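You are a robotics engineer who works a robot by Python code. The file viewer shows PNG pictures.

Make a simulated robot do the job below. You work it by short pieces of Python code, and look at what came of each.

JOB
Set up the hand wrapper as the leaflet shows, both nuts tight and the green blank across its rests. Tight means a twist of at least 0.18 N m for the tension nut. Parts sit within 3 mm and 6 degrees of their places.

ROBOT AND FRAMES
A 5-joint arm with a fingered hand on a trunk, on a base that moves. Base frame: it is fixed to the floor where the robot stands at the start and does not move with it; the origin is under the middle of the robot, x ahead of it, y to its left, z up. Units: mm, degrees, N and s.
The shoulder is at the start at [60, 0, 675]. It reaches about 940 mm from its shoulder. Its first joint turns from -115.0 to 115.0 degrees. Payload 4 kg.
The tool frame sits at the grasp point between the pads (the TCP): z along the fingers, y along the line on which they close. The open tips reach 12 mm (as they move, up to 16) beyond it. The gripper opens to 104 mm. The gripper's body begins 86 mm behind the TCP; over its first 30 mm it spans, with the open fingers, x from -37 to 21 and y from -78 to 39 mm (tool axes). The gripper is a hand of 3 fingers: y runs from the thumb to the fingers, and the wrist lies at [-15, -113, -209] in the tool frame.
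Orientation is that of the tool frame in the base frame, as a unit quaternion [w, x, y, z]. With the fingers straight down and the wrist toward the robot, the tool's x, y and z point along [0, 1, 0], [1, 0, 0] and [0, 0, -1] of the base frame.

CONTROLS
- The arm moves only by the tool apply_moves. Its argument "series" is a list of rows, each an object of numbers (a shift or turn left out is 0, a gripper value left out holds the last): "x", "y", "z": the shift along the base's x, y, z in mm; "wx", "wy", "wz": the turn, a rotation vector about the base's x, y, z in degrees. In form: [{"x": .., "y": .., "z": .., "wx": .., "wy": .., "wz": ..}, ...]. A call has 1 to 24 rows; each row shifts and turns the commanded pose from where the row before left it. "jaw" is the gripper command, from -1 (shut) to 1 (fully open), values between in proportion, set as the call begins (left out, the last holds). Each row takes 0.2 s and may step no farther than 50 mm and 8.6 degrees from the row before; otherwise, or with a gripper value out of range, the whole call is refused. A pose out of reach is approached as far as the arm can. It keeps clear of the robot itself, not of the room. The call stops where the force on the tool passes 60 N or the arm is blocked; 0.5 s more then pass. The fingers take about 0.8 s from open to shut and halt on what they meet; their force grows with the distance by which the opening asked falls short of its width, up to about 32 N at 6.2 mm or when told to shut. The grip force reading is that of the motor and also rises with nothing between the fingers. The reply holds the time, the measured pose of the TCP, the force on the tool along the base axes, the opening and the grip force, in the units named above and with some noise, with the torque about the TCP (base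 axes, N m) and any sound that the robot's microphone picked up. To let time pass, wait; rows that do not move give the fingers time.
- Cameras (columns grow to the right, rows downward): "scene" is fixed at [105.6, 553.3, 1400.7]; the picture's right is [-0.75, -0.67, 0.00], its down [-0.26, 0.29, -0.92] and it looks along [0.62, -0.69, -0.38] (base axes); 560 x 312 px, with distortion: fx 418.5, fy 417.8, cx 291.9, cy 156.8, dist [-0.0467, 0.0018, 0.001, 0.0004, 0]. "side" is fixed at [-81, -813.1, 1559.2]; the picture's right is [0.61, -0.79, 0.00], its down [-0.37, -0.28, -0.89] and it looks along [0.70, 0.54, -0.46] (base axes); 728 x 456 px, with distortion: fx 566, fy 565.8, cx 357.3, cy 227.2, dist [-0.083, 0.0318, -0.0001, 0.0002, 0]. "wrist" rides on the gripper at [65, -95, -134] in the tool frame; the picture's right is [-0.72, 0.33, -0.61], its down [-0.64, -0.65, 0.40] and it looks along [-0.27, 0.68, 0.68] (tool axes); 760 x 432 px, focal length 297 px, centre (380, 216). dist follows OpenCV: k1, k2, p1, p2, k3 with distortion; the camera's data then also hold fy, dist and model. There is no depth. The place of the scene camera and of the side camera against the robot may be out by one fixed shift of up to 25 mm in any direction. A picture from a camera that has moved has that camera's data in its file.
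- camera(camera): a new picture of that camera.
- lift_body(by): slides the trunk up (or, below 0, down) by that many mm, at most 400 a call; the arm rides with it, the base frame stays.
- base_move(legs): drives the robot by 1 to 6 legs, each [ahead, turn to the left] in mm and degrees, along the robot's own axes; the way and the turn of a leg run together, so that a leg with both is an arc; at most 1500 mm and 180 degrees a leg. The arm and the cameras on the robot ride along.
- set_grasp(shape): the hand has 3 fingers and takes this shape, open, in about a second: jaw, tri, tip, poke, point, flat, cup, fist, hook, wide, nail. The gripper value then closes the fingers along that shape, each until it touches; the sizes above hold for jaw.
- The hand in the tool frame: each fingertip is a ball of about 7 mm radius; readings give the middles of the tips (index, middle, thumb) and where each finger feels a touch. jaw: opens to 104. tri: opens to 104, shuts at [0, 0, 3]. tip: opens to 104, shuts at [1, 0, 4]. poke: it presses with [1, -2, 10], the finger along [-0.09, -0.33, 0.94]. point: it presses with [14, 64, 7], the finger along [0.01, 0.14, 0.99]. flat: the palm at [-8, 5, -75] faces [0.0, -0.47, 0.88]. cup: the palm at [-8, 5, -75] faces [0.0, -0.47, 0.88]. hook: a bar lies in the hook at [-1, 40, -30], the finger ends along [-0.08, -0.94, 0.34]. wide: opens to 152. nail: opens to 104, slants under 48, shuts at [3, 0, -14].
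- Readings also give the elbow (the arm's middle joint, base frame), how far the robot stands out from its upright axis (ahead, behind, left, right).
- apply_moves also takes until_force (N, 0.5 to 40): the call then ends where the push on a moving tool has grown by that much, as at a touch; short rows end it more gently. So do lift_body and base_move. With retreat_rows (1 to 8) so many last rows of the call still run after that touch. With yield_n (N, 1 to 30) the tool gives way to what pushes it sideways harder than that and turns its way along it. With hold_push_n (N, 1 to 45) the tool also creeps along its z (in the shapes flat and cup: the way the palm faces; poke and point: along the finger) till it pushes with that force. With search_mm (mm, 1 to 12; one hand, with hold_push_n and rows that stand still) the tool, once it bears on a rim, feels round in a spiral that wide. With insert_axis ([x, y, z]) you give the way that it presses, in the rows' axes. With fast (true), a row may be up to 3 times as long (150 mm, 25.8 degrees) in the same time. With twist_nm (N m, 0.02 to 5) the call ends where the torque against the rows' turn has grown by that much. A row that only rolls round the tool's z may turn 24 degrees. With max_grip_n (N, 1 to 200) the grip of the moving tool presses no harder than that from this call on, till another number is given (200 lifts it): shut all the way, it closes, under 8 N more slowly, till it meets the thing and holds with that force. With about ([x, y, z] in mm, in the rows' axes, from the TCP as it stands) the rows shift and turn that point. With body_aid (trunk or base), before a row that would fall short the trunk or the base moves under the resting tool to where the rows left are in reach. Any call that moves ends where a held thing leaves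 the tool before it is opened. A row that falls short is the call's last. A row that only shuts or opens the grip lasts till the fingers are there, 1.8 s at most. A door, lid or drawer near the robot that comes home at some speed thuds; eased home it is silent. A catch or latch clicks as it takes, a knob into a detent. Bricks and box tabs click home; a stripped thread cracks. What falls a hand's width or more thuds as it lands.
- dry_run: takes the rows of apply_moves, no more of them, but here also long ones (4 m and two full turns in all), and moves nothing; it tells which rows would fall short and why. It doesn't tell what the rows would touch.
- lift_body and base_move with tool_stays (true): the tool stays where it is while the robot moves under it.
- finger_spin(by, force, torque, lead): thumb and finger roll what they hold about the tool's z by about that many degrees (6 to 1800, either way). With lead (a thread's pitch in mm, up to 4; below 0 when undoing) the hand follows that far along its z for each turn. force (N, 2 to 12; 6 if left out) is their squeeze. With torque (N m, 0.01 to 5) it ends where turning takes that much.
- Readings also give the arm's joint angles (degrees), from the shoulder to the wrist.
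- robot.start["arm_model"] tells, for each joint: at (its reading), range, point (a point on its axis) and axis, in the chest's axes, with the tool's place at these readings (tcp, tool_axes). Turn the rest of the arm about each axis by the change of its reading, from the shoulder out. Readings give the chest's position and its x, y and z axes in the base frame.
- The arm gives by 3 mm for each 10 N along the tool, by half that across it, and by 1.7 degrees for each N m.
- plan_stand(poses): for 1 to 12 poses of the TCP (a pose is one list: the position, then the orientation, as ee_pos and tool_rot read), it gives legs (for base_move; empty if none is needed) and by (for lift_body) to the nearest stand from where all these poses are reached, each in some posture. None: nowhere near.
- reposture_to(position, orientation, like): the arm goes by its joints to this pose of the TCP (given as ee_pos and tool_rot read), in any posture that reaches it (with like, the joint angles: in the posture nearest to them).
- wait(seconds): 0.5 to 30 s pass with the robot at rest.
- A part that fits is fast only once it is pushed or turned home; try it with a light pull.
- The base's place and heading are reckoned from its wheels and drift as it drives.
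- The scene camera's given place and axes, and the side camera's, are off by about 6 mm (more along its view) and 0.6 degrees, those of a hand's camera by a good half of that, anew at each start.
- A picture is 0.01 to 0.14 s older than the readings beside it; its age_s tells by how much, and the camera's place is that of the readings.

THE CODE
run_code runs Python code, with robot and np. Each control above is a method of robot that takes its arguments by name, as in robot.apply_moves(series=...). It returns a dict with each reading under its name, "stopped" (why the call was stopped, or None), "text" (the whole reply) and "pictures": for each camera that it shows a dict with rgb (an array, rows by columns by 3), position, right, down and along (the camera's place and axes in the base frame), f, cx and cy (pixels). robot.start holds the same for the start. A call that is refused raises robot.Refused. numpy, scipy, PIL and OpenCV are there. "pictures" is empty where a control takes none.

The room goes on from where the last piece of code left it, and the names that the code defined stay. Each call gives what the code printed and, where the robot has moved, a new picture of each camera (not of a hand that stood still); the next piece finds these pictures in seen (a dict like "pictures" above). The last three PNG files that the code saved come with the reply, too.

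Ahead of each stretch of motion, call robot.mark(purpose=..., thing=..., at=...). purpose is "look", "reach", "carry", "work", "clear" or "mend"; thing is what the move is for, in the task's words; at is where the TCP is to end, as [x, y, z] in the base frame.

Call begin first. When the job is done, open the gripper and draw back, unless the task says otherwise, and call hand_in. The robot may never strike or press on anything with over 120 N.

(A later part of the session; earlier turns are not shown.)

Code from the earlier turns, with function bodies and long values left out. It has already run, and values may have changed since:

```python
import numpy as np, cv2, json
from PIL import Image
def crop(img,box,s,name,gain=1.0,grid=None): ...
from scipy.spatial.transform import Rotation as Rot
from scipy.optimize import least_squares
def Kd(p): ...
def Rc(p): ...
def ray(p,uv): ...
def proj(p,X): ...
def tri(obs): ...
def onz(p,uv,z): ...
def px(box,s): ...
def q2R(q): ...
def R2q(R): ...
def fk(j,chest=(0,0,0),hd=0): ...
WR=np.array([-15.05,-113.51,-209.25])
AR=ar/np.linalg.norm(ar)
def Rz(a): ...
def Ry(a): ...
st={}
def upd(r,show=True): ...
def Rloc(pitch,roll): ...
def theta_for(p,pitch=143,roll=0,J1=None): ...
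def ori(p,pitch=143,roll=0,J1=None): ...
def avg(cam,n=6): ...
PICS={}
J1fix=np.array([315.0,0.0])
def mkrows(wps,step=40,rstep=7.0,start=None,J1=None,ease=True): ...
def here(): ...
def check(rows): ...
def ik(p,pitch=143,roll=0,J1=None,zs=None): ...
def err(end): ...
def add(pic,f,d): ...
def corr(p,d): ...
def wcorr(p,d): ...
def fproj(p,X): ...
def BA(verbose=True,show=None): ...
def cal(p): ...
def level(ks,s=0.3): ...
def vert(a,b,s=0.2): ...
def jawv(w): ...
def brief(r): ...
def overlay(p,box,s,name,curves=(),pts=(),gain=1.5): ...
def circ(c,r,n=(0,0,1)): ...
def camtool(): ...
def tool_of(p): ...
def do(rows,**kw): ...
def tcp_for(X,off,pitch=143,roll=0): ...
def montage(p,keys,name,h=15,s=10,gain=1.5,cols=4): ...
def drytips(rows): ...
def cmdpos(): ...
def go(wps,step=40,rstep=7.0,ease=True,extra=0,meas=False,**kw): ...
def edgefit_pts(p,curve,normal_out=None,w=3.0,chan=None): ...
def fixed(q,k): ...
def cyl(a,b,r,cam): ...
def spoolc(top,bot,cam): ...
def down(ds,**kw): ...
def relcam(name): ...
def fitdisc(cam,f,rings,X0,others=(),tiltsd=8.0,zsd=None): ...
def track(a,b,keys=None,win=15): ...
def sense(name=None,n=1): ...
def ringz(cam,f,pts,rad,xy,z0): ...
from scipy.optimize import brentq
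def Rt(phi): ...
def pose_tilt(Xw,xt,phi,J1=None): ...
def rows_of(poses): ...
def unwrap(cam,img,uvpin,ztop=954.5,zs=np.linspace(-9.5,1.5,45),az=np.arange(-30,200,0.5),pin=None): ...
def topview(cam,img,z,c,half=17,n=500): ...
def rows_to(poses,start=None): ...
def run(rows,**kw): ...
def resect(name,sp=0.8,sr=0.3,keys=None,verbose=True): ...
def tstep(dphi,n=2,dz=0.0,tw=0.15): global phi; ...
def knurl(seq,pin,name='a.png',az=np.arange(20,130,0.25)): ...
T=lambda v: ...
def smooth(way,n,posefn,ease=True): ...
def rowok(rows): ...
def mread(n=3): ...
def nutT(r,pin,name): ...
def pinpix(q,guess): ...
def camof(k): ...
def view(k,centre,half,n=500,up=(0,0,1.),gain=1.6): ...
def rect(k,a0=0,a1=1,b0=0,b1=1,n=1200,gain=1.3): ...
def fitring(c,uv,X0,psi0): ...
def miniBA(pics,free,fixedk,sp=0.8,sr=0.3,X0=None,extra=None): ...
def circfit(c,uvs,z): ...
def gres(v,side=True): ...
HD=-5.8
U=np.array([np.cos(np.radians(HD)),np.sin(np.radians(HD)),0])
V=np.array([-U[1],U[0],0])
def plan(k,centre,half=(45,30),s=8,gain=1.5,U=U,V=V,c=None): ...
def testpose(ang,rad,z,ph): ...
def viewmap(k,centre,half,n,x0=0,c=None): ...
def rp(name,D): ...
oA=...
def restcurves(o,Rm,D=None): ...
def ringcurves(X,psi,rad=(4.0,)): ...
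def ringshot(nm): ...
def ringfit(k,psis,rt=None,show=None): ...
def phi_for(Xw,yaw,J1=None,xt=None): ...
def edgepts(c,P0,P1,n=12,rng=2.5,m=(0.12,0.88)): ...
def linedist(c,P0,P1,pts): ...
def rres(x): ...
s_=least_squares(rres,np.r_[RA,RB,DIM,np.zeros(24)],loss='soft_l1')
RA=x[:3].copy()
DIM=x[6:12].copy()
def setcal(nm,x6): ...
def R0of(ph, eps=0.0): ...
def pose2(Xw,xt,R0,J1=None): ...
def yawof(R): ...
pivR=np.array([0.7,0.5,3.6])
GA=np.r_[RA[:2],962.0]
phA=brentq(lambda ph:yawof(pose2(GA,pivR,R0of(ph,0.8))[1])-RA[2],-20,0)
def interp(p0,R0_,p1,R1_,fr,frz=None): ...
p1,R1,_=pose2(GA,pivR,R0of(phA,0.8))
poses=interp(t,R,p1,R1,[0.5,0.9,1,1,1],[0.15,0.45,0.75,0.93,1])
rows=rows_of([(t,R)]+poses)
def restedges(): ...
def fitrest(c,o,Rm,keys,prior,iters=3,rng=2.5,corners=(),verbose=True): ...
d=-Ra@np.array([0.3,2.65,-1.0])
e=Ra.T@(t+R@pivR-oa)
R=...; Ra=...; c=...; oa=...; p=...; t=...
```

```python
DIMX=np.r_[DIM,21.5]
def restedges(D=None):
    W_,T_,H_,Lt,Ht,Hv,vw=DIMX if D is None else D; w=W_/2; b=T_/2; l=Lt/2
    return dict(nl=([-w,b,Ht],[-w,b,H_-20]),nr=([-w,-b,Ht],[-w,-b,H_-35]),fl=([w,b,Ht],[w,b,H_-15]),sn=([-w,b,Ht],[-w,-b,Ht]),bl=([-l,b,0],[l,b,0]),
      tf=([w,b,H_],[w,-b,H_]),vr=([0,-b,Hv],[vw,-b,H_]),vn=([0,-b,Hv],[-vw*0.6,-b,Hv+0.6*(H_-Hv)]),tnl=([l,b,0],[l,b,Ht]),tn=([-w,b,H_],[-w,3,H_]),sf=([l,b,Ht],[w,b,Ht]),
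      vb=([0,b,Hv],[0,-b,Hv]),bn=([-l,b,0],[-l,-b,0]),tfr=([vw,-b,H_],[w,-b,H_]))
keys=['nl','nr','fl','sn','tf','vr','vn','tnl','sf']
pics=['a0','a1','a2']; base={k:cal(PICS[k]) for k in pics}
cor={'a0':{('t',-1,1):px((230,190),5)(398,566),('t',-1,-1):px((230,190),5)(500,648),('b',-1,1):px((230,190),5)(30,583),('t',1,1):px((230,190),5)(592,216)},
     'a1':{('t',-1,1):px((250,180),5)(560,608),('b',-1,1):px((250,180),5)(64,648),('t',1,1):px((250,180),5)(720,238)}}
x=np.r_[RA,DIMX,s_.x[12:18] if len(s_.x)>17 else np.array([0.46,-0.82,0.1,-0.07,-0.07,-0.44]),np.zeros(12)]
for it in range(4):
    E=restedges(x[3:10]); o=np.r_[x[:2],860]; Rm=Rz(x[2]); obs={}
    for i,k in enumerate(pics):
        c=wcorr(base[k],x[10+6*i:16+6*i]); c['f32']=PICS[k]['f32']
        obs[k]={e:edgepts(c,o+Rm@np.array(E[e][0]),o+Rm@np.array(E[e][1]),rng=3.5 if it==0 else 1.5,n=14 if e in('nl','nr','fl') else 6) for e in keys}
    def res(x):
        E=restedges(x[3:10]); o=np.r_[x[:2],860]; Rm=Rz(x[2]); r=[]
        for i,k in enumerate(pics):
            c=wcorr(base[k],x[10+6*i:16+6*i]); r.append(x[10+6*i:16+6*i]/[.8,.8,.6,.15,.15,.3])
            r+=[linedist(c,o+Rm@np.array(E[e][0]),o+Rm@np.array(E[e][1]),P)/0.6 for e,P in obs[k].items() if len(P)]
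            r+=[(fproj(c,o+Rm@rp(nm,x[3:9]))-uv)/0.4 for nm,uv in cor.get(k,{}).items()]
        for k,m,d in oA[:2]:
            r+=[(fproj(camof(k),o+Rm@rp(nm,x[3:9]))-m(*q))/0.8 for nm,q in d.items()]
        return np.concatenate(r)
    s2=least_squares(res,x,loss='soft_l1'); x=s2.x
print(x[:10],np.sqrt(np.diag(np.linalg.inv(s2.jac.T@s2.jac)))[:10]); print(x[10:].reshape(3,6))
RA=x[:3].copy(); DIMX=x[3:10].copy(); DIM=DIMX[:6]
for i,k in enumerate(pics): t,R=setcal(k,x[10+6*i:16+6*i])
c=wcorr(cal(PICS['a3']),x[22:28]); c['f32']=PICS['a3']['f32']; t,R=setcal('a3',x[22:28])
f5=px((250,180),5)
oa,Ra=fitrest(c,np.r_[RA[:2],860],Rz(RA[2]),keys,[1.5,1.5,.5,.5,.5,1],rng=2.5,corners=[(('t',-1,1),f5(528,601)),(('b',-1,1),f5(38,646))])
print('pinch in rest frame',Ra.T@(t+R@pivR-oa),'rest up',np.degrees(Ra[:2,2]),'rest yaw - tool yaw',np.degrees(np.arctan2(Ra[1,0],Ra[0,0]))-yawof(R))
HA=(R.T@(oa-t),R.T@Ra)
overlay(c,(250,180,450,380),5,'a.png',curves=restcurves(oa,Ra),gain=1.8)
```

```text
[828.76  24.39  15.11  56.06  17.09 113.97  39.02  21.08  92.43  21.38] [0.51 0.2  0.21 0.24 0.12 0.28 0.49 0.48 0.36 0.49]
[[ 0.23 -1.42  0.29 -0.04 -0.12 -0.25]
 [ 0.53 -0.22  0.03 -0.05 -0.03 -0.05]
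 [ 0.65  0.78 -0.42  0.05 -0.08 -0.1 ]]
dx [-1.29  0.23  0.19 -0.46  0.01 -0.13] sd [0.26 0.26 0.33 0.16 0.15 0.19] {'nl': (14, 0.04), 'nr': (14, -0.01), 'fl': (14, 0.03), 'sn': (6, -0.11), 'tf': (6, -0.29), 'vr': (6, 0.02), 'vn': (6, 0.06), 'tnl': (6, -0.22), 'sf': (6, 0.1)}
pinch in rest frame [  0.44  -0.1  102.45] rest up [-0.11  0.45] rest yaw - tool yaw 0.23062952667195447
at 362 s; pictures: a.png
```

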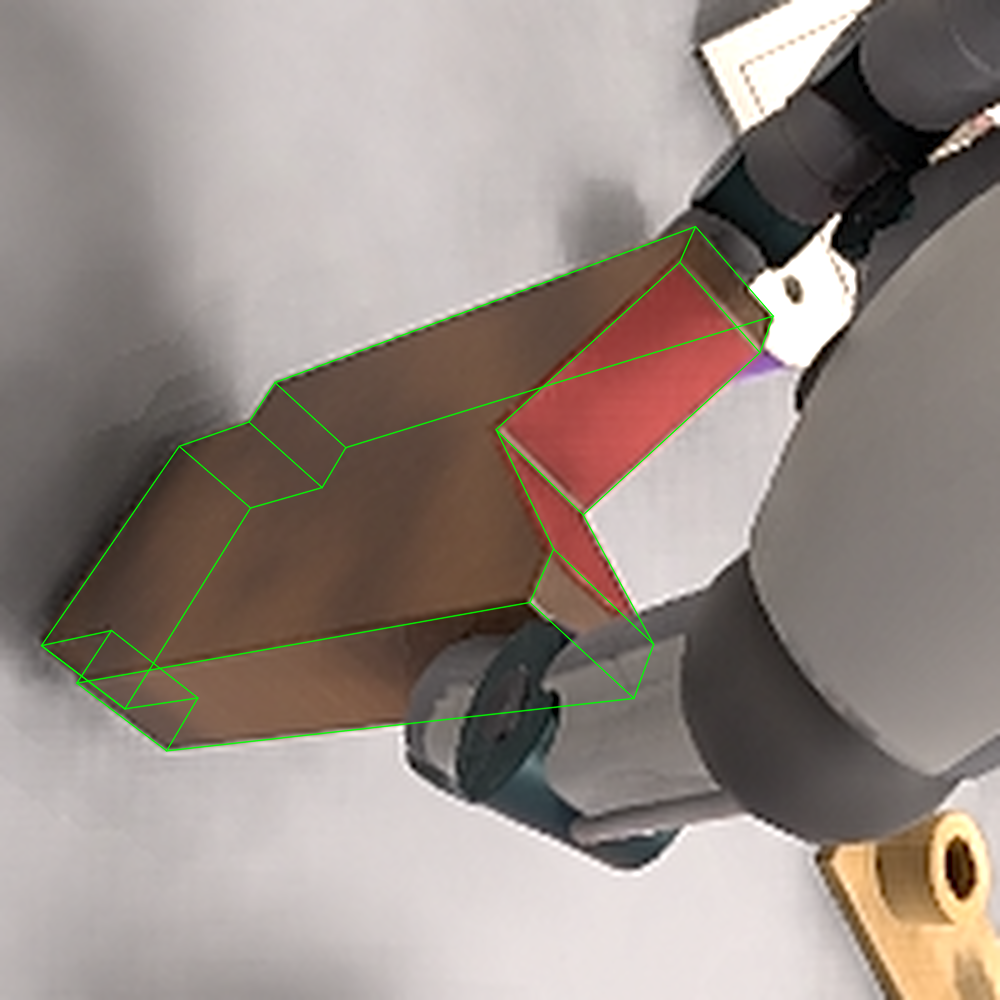

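```python
R0A=Rz(-yawof(st['R']))@st['R']
MR=np.array([757.0,-609.3,899.3])
def yawat(J1,X,R0,dy=0.2): return yawof(pose2(X,pivR,R0,J1)[1])+dy
yQ=brentq(lambda y:yawat([198,y],MR+[0,0,102],R0A)-HD,-600,-300); print('J1 y',yQ)
robot.mark(purpose='carry',thing='rest',at=[float(v) for v in MR+[0,0,85]])
rows=[dict(z=float(z)) for z in (5,14,24,28,28,22,11)]
r=run(rows)
p=sense('a4',6)
def track_rest(nm,H,keys=['nl','nr','fl','sn','tf','vr','vn','tnl','bl'],prior=[1.5,1.5,1.5,3,2,1.5],rng=3.0,c=None,corners=()):
    q=PICS[nm]; c0=cal(q); t,R=q['tcp'],q['toolR']
    o,Rm=fitrest(c0,t+R@H[0],R@H[1],keys,prior,rng=rng,corners=corners)
    overlay(c0,(250,180,450,380),5,'a.png',curves=restcurves(o,Rm),gain=1.6)
    print('rest up (along,across) deg',np.degrees([Rm[2,0]*-1,Rm[2,1]*-1]),'pinch in rest',Rm.T@(t+R@pivR-o),'rest yaw - tool yaw',np.degrees(np.arctan2(Rm[1,0],Rm[0,0]))-yawof(R))
    return (R.T@(o-t),R.T@Rm)
HA=track_rest('a4',HA)
```

```text
J1 y -423.4985830342345
t: 364.0 | ee_pos: [826.2, 23.4, 1098.2] | tool_rot: [0.073, 0.608, 0.789, -0.048] | ft_force: [-0.1, 0.0, -0.3] | moment: [0.04, -0.01, 0.03] | grip_width: 48.9 | finger_force: 12.2 | fingertips: [[-0.3, 30.0, 4.4], [-8.8, -4.0, -58.5], [-0.2, -34.5, 3.1]] | touch: [[-1.4, 25.7, 4.6], -, [0.2, -29.1, 3.4]] | joint angles: [-2.1, 0.3, 0.0, 100.9, 0.0, 39.9, -16.0]
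tcp [ 826.65   23.71 1098.75]
dx [-0.01 -0.26 -0.2   0.13  0.06 -0.1 ] sd [0.38 0.35 0.43 0.19 0.22 0.21] {'nl': (14, 0.02), 'nr': (14, -0.0), 'fl': (14, 0.07), 'sn': (6, -0.19), 'tf': (6, -0.12), 'vr': (6, -0.0), 'vn': (6, 0.09), 'tnl': (6, -0.03), 'bl': (6, -0.22)}
rest up (along,across) deg [0.03 0.36] pinch in rest [  0.45   0.16 102.64] rest yaw - tool yaw 0.1319045166320052
at 364 s; pictures: scene, wrist, side, a.png
```

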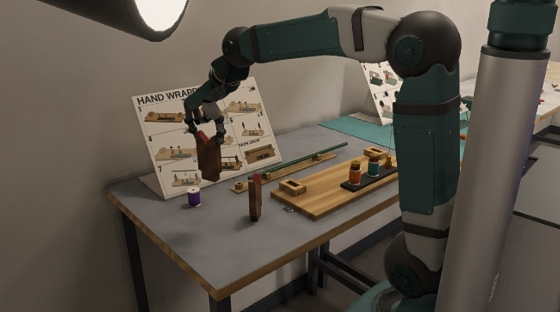

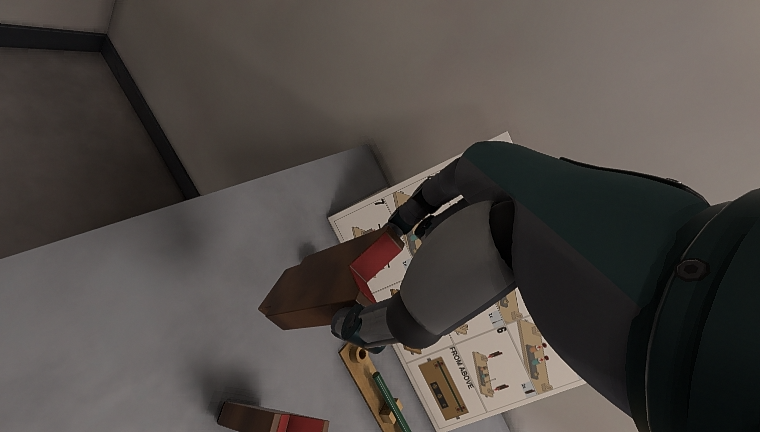

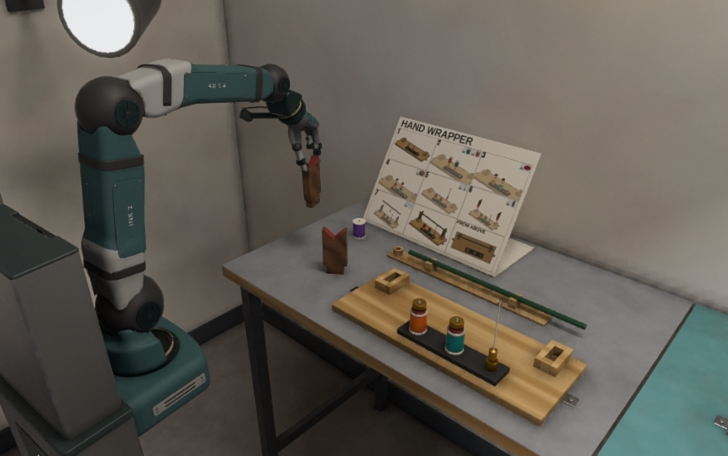

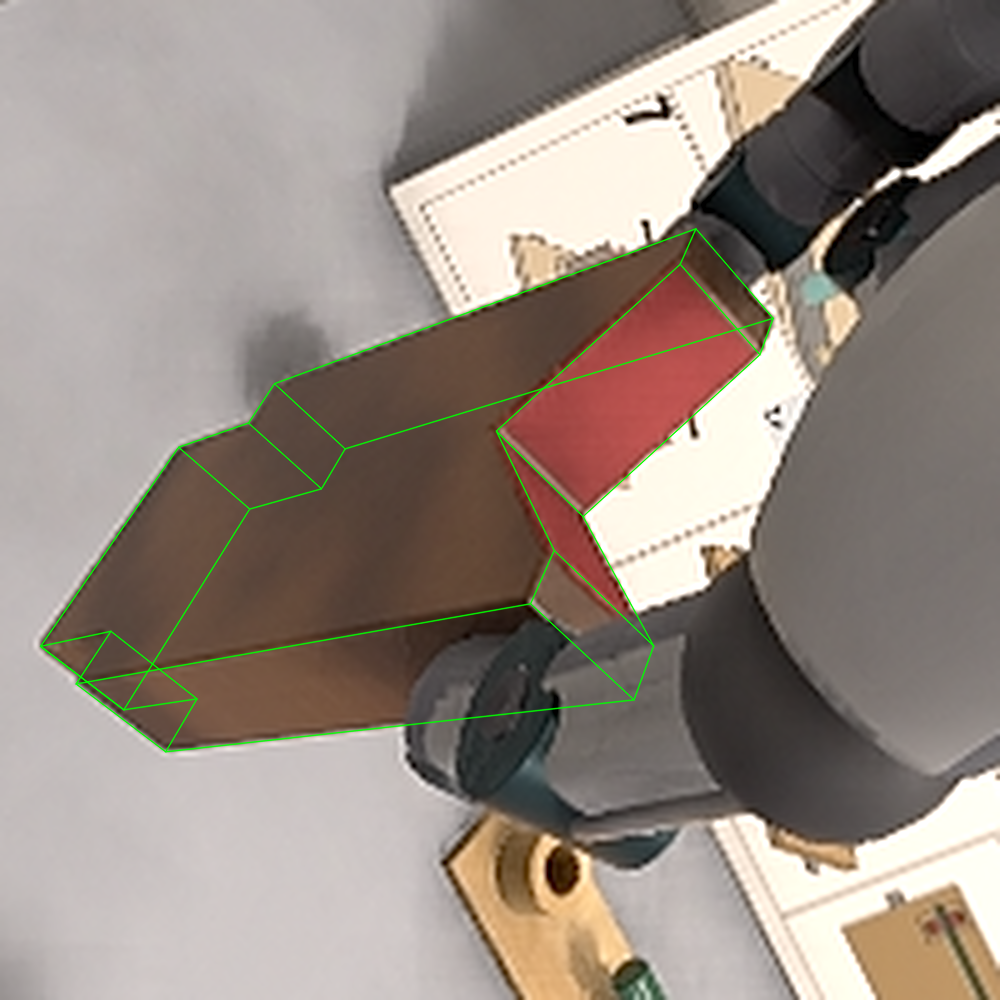

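```python
def simlegs(p0,legs):
    x,y,h=p0
    for a,tn in legs:
        if abs(tn)<1e-6: x+=a*np.cos(np.radians(h)); y+=a*np.sin(np.radians(h))
        else:
            Rr=a/np.radians(tn); x+=Rr*(np.sin(np.radians(h+tn))-np.sin(np.radians(h))); y-=Rr*(np.cos(np.radians(h+tn))-np.cos(np.radians(h))); h+=tn
    return np.array([x,y,h])
b0=np.array(st['r']['robot x, y, heading']); b0[0]=254.5; b0[1]=0; b0[2]=-0.05
s3=least_squares(lambda v:simlegs(b0,[[-70,-35],[v[0],-54.95],[v[1],0]])[:2]-[198,-363.5],[20,370]); legs=[[-70,-35],[float(s3.x[0]),-54.95],[float(s3.x[1]),0]]; print(legs,simlegs(b0,legs))
r=robot.base_move(legs=legs); upd(r); p=sense('a5',8)
```

```text
[[-70, -35], [20.746289905264828, -54.95], [366.57198919579673, 0]] [ 198.  -363.5  -90. ]
t: 370.5
ee_pos: [212.2, -933.7, 1098.8]
tool_rot: [0.02, 0.989, 0.12, -0.084]
ft_force: [-0.2, 0.1, -1.3]
moment: [0.01, -0.01, -0.05]
grip_width: 48.7
finger_force: 11.7
shape: tip
fingertips: [[0.0, 30.7, 3.9], [-8.8, -4.0, -58.5], [-0.7, -35.9, 3.2]]
touch: [[0.5, 26.0, 4.3], -, [-0.1, -29.5, 2.7]]
joint angles: [-2.1, 0.3, 0.0, 101.0, 0.0, 39.7, -15.7]
elbow: [196.3, -461.3, 1335.2]
trunk travel left (down, up): [-512.0, 478.0]
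robot x, y, heading: [195.2, -357.0, -90.6]
stands out: [621.0, 286.0, 326.0, 326.0]
chest position: [195.1, -360.7, 999.4]
chest axes: [[-0.012, -0.9999, 0.0004], [0.9999, -0.012, -0.0001], [0.0001, 0.0004, 1.0]]
at 370 s; pictures: scene, wrist, side
```

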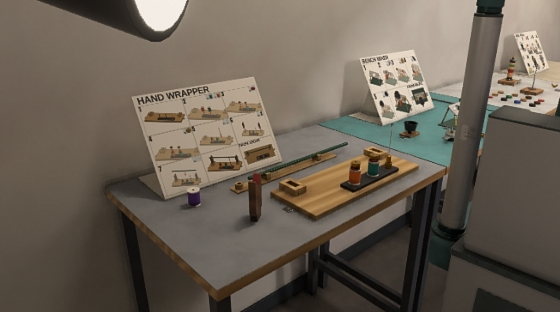

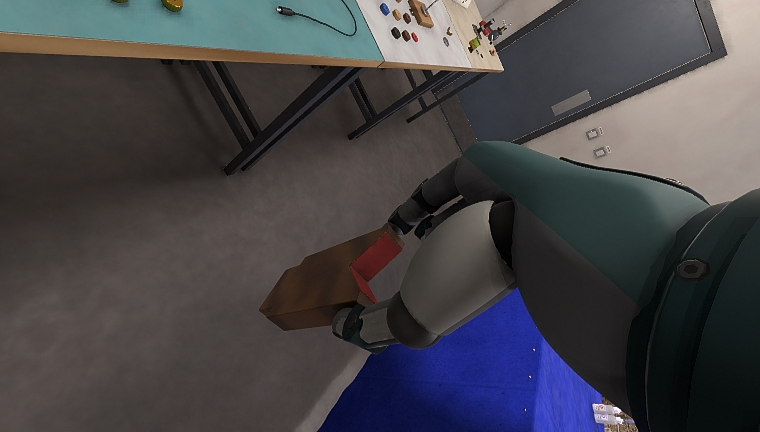

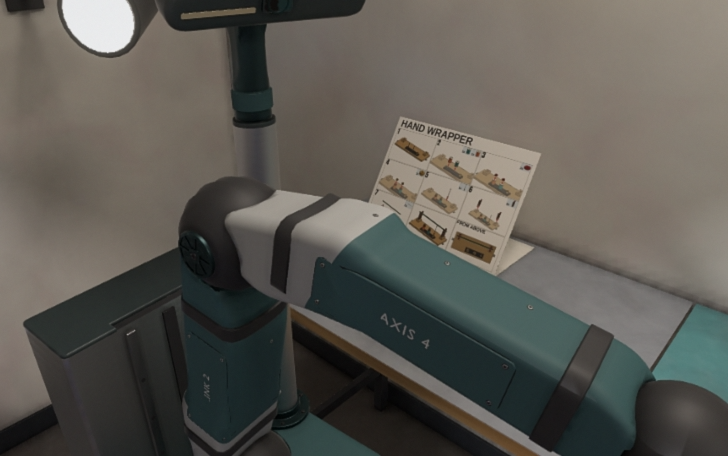

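```python
J1fix=st['J1'].copy(); print(J1fix)
qs=avg('side',6); qc=avg('scene',6); HEADS=(fixed(qs,'S'),fixed(qc,'C'))
def polar(X): d=X[:2]-J1fix; return np.degrees(np.arctan2(d[1],d[0])),np.linalg.norm(d),X[2]
def cart(v): return np.r_[J1fix+v[1]*np.array([np.cos(np.radians(v[0])),np.sin(np.radians(v[0]))]),v[2]]
cur=st['p']+st['R']@pivR; hov=MR+[0,0,102.6+24]
a0_,r0_,z0_=polar(cur); a1_,r1_,z1_=polar(hov)
u=np.arange(1,21)/20; u=0.45*u+0.55*(3*u**2-2*u**3)
poses=[pose2(cart([a0_+(a1_-a0_)*f,r0_+(r1_-r0_)*f,z0_+(z1_-z0_)*np.clip((f-0.55)/0.45,0,1)**1.3]),pivR,R0A) for f in u]
rows=rows_to(poses,start=(st['p'].copy(),st['R'].copy()))
if rowok(rows):
    r=run(rows)
    p=sense('a6',10); HA=track_rest('a6',HA)
    c=cal(p); Image.fromarray(plan('a6',MR,half=(70,50),s=6,c=c)).save('b.png')
```

```text
[ 194.38 -420.69]
n 20 max step 43.4 mm 4.4 deg
t: 375.5 | ee_pos: [757.9, -607.9, 1029.9] | tool_rot: [0.061, 0.742, 0.665, -0.061] | ft_force: [-0.5, 0.2, -0.2] | moment: [-0.02, 0.03, 0.01] | grip_width: 48.9 | finger_force: 12.1 | fingertips: [[0.0, 30.7, 3.9], [-8.8, -4.0, -58.5], [1.3, -35.4, 2.9]] | touch: [[0.2, 25.9, 4.8], -, [1.3, -29.6, 2.3]] | joint angles: [-71.8, 15.7, 0.0, 93.0, 0.0, 32.6, -16.0]
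tcp [ 758.07 -608.53 1030.23]
dx [0.17 0.19 0.05 0.3  0.04 0.17] sd [0.41 0.37 0.44 0.2  0.24 0.21] {'nl': (14, 0.05), 'nr': (14, 0.03), 'fl': (14, 0.06), 'sn': (6, -0.2), 'tf': (6, -0.23), 'vr': (6, 0.07), 'vn': (6, -0.01), 'tnl': (6, 0.0), 'bl': (6, -0.2)}
rest up (along,across) deg [ 0.4  -0.03] pinch in rest [  0.28  -0.02 102.59] rest yaw - tool yaw 0.3061552917603887
at 376 s; pictures: scene, wrist, side, a.png, b.png
```

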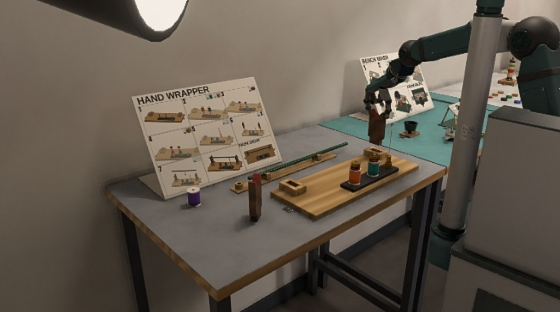

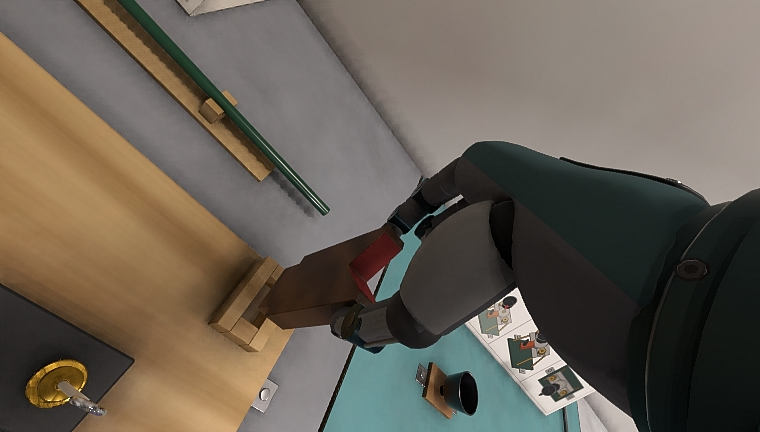

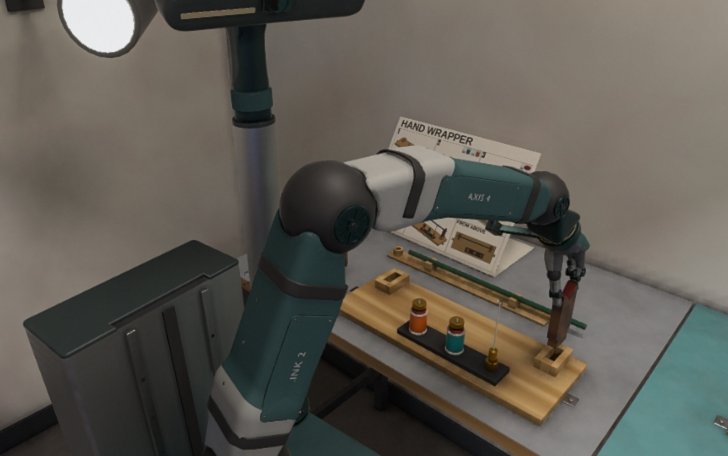

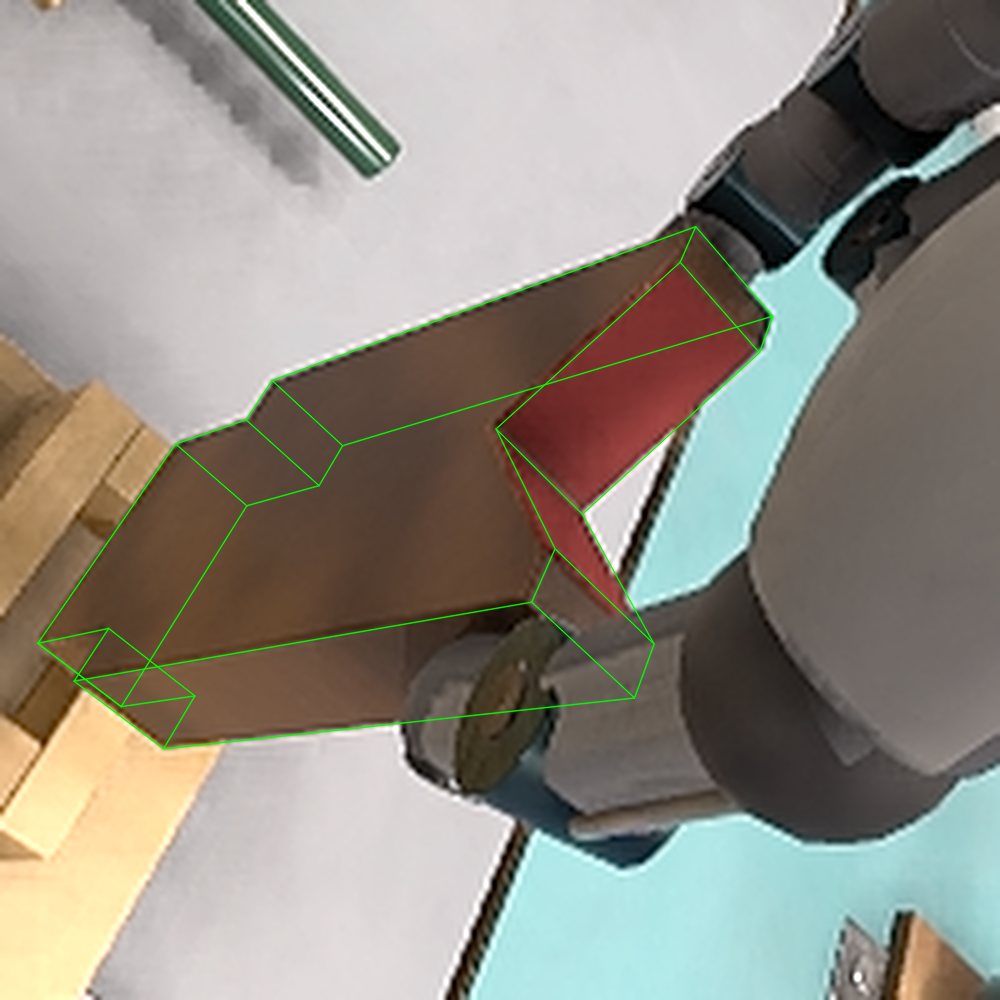

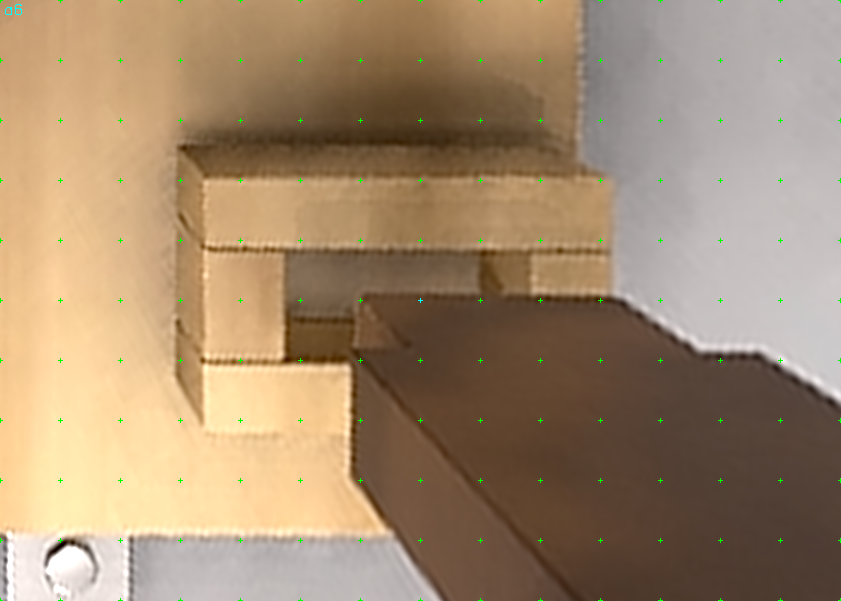

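```python
def mort_from_plan(M0,s,half,xl,xr,yt,yb,slope):
    a=((xl+xr)/2)/s-half[0]; b=half[1]-((yt+yb)/2)/s
    print('size',(xr-xl)/s,(yb-yt)/s); return M0+a*U+b*V,HD+slope
def tenon_err(nm,H,M,ym):
    q=PICS[nm]; o=q['tcp']+q['toolR']@H[0]; Rm=q['toolR']@H[1]; e=Rz(-ym)@(o-M); up=Rz(-ym)@Rm[:,2]
    dy=np.degrees(np.arctan2(Rm[1,0],Rm[0,0]))-ym
    print('tenon-mortise (along,across,up)',e,'yaw err %.2f'%dy,'lean deg',np.degrees(up[:2])); return e,dy,o,Rm
M,ym=mort_from_plan(MR,6,(70,50),286,530,249.3,362,-0.5)
e,dy,o,Rm=tenon_err('a6',HA,M,ym)
```

```text
size 40.666666666666664 18.78333333333333
tenon-mortise (along,across,up) [ 2.51  1.98 24.67] yaw err 0.39 lean deg [ 0.4  -0.03]
at 376 s; pictures: none, as the robot has not moved
```

```python
d=Rz(ym)@np.array([-e[0],-e[1],4-e[2]])
rows=[dict(x=float(d[0]*f),y=float(d[1]*f),z=float(d[2]*g)) for f,g in zip([0.5,0.4,0.1,0],[0.3,0.4,0.22,0.08])]
r=run(rows)
p=sense('a7',12); HA=track_rest('a7',HA)
c=cal(p); Image.fromarray(plan('a7',M,half=(45,30),s=12,c=c)).save('b.png')
```

```text
t: 376.7 | ee_pos: [755.9, -611.0, 1007.9] | tool_rot: [0.062, 0.742, 0.665, -0.062] | ft_force: [0.5, -0.2, -1.0] | moment: [-0.02, -0.02, 0.01] | grip_width: 48.9 | finger_force: 11.7 | fingertips: [[0.0, 30.7, 3.9], [-8.8, -4.0, -58.5], [1.3, -35.4, 2.9]] | touch: [[-0.4, 25.4, 4.2], -, [0.4, -29.7, 3.1]] | joint angles: [-71.6, 16.2, 0.0, 95.8, 0.0, 29.3, -16.2]
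tcp [ 754.73 -611.26 1008.27]
dx [-0.29  0.29  0.23 -0.01  0.09 -0.18] sd [0.39 0.37 0.43 0.19 0.24 0.22] {'nl': (14, 0.08), 'nr': (14, -0.1), 'fl': (14, 0.07), 'sn': (6, 0.32), 'tf': (6, -0.25), 'vr': (6, 0.04), 'vn': (6, 0.06), 'tnl': (6, -0.08), 'bl': (6, -0.02)}
rest up (along,across) deg [0.41 0.1 ] pinch in rest [  0.57  -0.31 102.36] rest yaw - tool yaw 0.11954719724967511
at 377 s; pictures: scene, wrist, side, a.png, b.png
```

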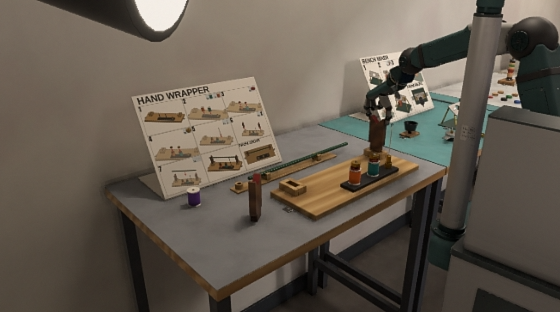

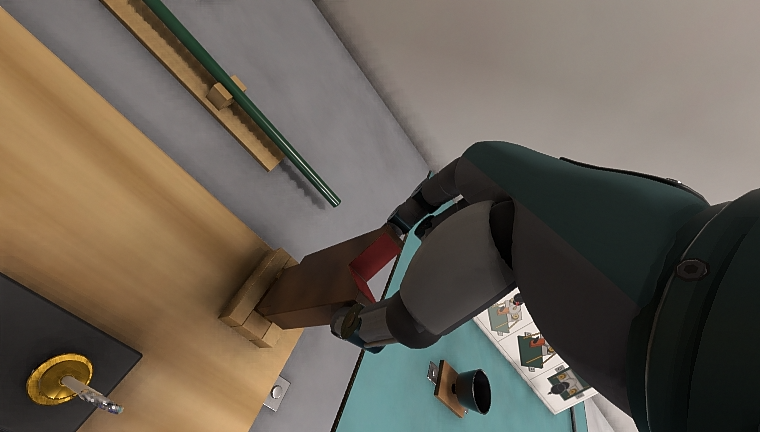

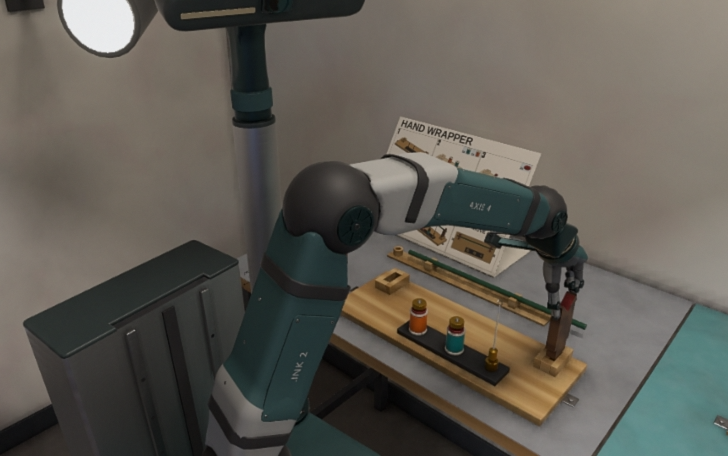

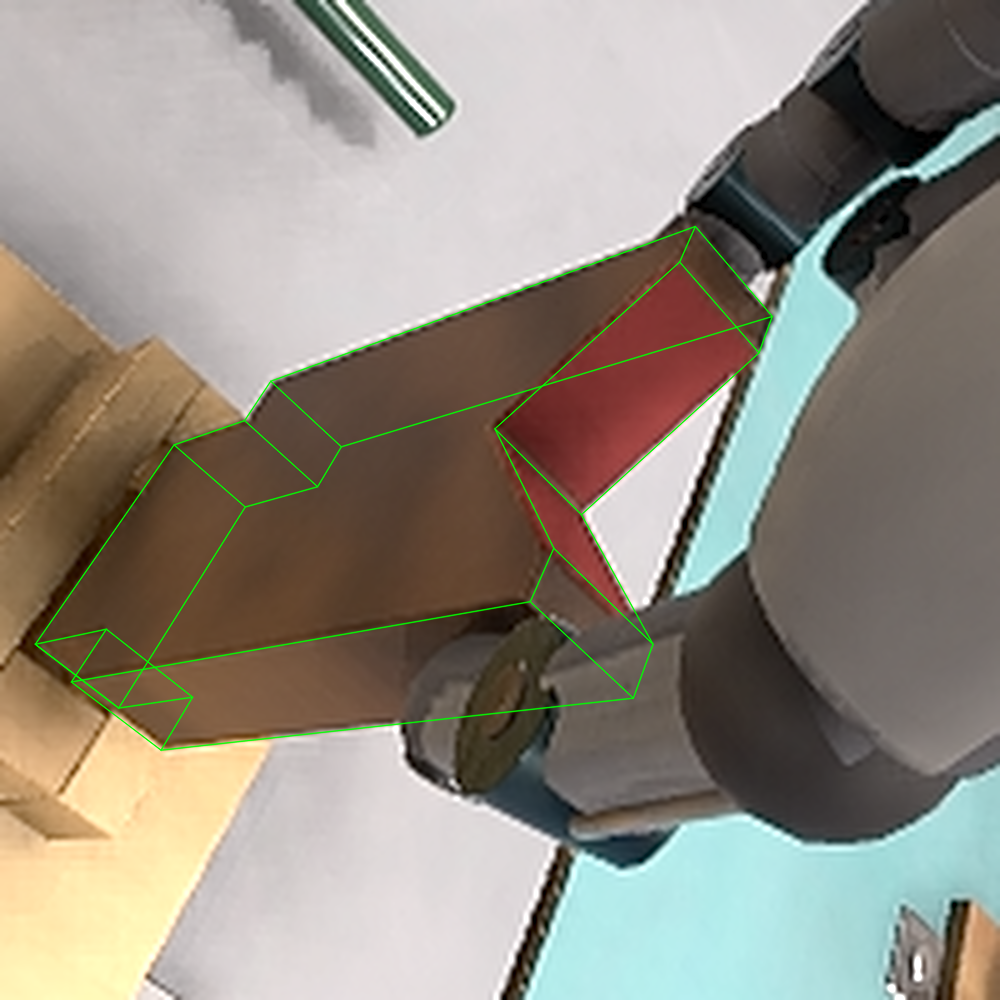

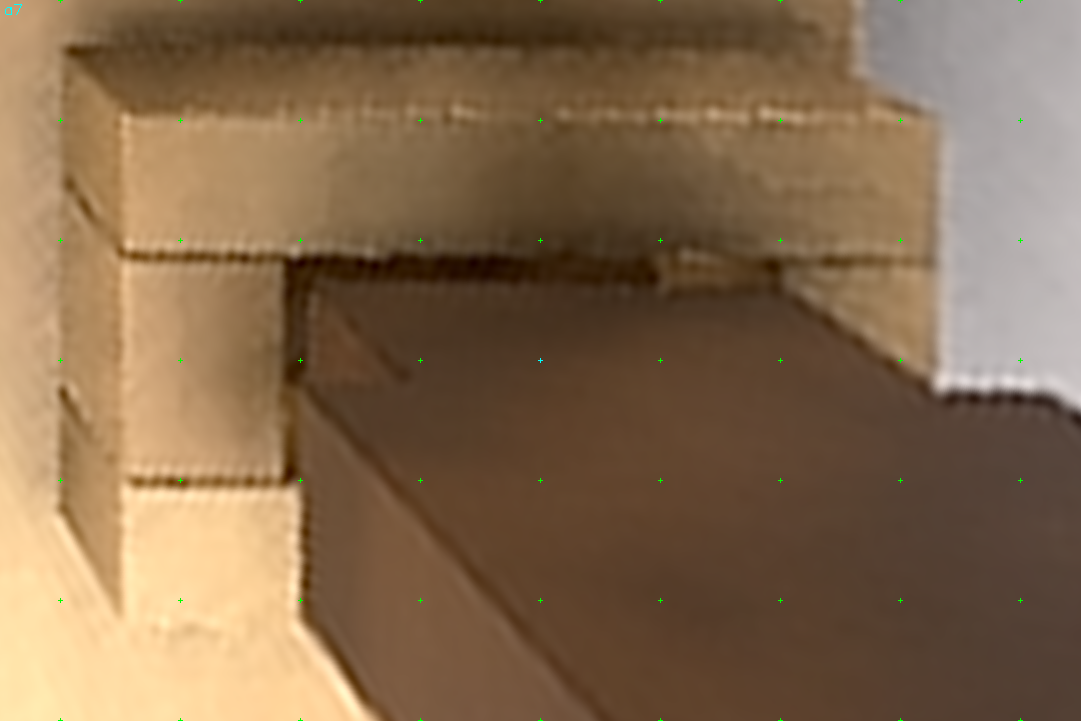

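```python
M2,ym2=mort_from_plan(M,12,(45,30),285,776,259.5,484,-0.4)
e,dy,o,Rm=tenon_err('a7',HA,M2,ym2)
d=Rz(ym)@np.array([0.0,0.45,0])
rows=[dict(x=float(d[0]),y=float(d[1]),z=-0.8)]+[dict(z=-1.2)]*4+[dict(z=-2.5)]*10
r=do(rows,until_force=3)
p=sense('a8',12); HA8=track_rest('a8',HA,keys=['nl','nr','fl','tf','vr','vn'])
```

```text
size 40.916666666666664 18.708333333333332
tenon-mortise (along,across,up) [-0.02 -0.07  2.95] yaw err 0.04 lean deg [0.41 0.1 ]
t: 380.2 | ee_pos: [754.6, -610.8, 984.0] | tool_rot: [0.062, 0.742, 0.665, -0.062] | ft_force: [0.9, 1.0, 2.4] | moment: [0.03, 0.04, 0.0] | grip_width: 48.8 | finger_force: 12.3 | fingertips: [[0.0, 29.1, 4.2], [-8.8, -4.0, -58.5], [0.1, -35.0, 3.3]] | touch: [[0.2, 26.4, 4.8], -, [0.7, -29.9, 2.9]] | joint angles: [-71.6, 17.5, 0.0, 98.1, 0.0, 25.7, -16.2] | stopped in row 15: the force on the tool changed by as much as was asked; the commanded pose now lies on the row's line, as far along as the tool got
tcp [ 754.4  -611.31  984.37]
dx [-0.27  0.01  0.37 -0.2  -0.36  0.29] sd [0.39 0.38 0.44 0.51 0.49 0.26] {'nl': (14, 0.02), 'nr': (14, -0.02), 'fl': (14, 0.0), 'tf': (6, -0.16), 'vr': (6, -0.01), 'vn': (6, 0.03)}
rest up (along,across) deg [0.07 0.33] pinch in rest [  0.83  -0.32 101.99] rest yaw - tool yaw 0.41548707874057644
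at 380 s; pictures: scene, wrist, side, a.png
```

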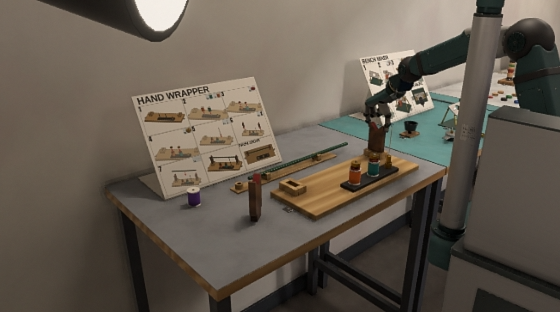

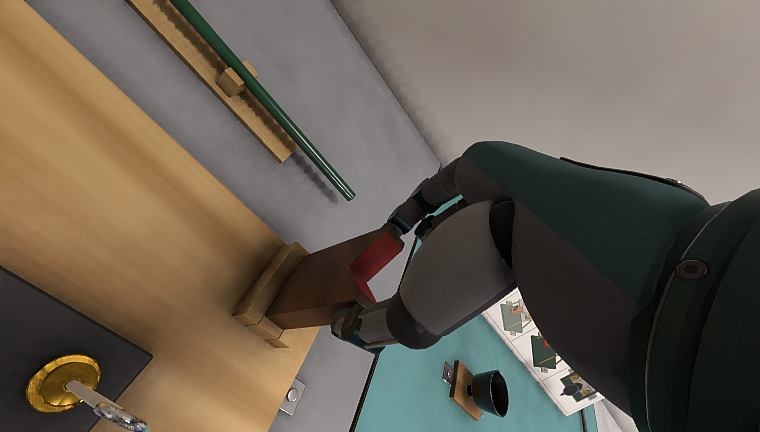

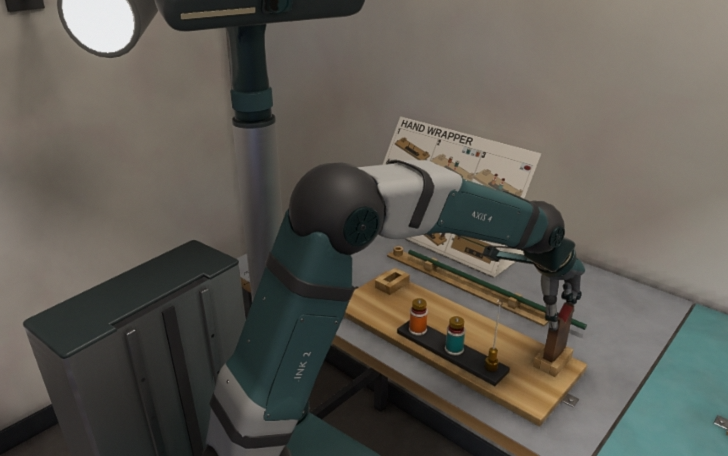

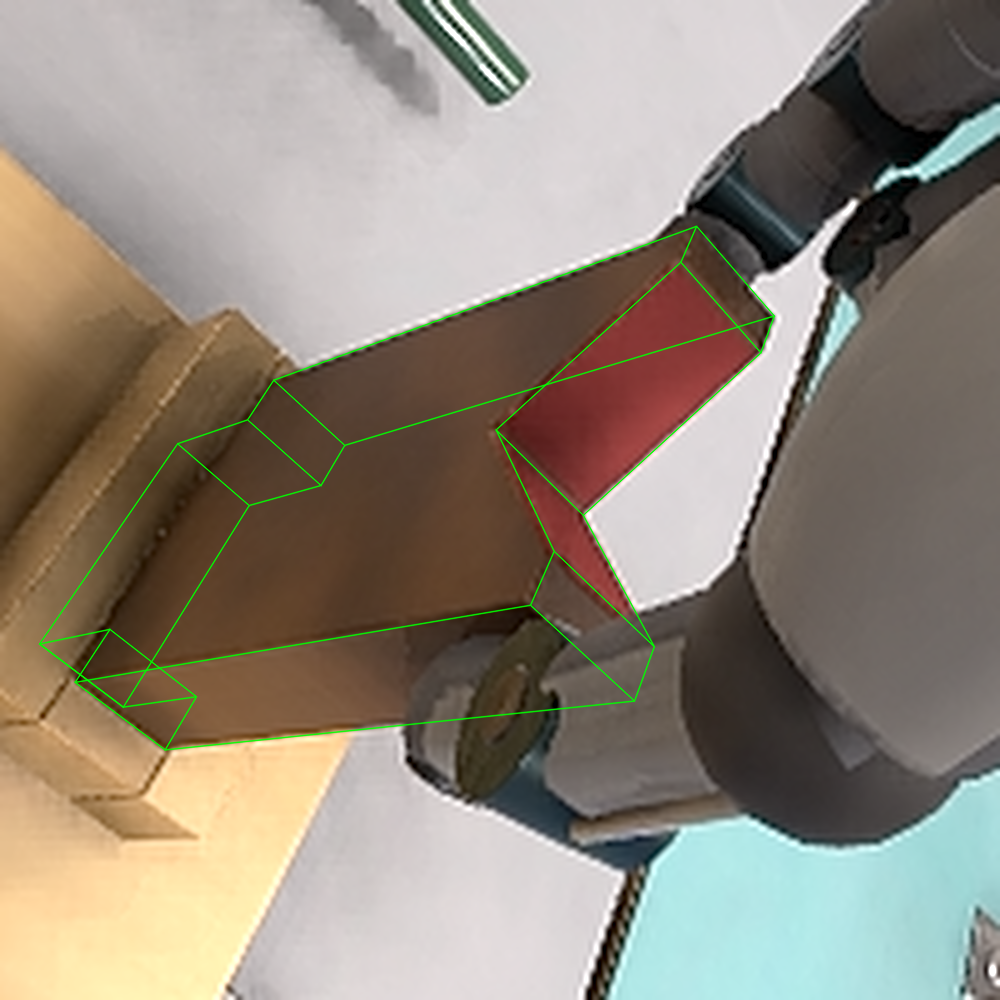

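```python
robot.mark(purpose='work',thing='rest',at=[float(v) for v in st['p']])
r=do([dict(z=0.0)]+[dict(z=-1.5)]*6,until_force=9,max_grip_n=26)
p=sense('a9',8); HA9=track_rest('a9',HA8,keys=['nl','nr','fl','tf','vr','vn']); print('rest z',(p['tcp']+p['toolR']@HA9[0])[2])
cS_,cC_=HEADS
Image.fromarray(np.hstack([cv2.resize(np.clip(cS_['f32'][0:456,100:420]*1.8,0,255).astype(np.uint8),None,fx=2,fy=2),cv2.resize(np.clip(cC_['f32'][0:312,400:560]*1.8,0,255).astype(np.uint8),(468,912))])).save('b.png')
```

```text
t: 382.0 | ee_pos: [755.8, -611.5, 983.6] | tool_rot: [0.063, 0.742, 0.664, -0.062] | ft_force: [-0.6, 0.4, 4.0] | moment: [-0.01, 0.01, -0.02] | grip_width: 44.7 | finger_force: 25.9 | fingertips: [[0.9, 29.6, 4.0], [-8.8, -4.0, -58.5], [0.9, -34.1, 1.8]] | touch: [[1.2, 26.1, 3.8], -, [1.1, -30.3, 3.0]] | joint angles: [-71.5, 17.5, 0.0, 98.0, 0.0, 25.7, -16.2] | stopped in row 7: the force on the tool changed by as much as was asked; the commanded pose now lies on the row's line, as far along as the tool got
tcp [ 754.39 -612.09  984.04]
dx [ 0.46  0.53 -0.09  0.27  0.06  1.16] sd [0.39 0.38 0.43 0.51 0.49 0.26] {'nl': (14, 0.03), 'nr': (14, -0.03), 'fl': (14, -0.0), 'tf': (6, -0.13), 'vr': (6, -0.02), 'vn': (6, 0.0)}
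rest up (along,across) deg [0.1  0.17] pinch in rest [  0.35  -0.86 102.08] rest yaw - tool yaw 1.5726482676582707
rest z 878.290787566329
at 382 s; pictures: scene, wrist, side, a.png, b.png
```

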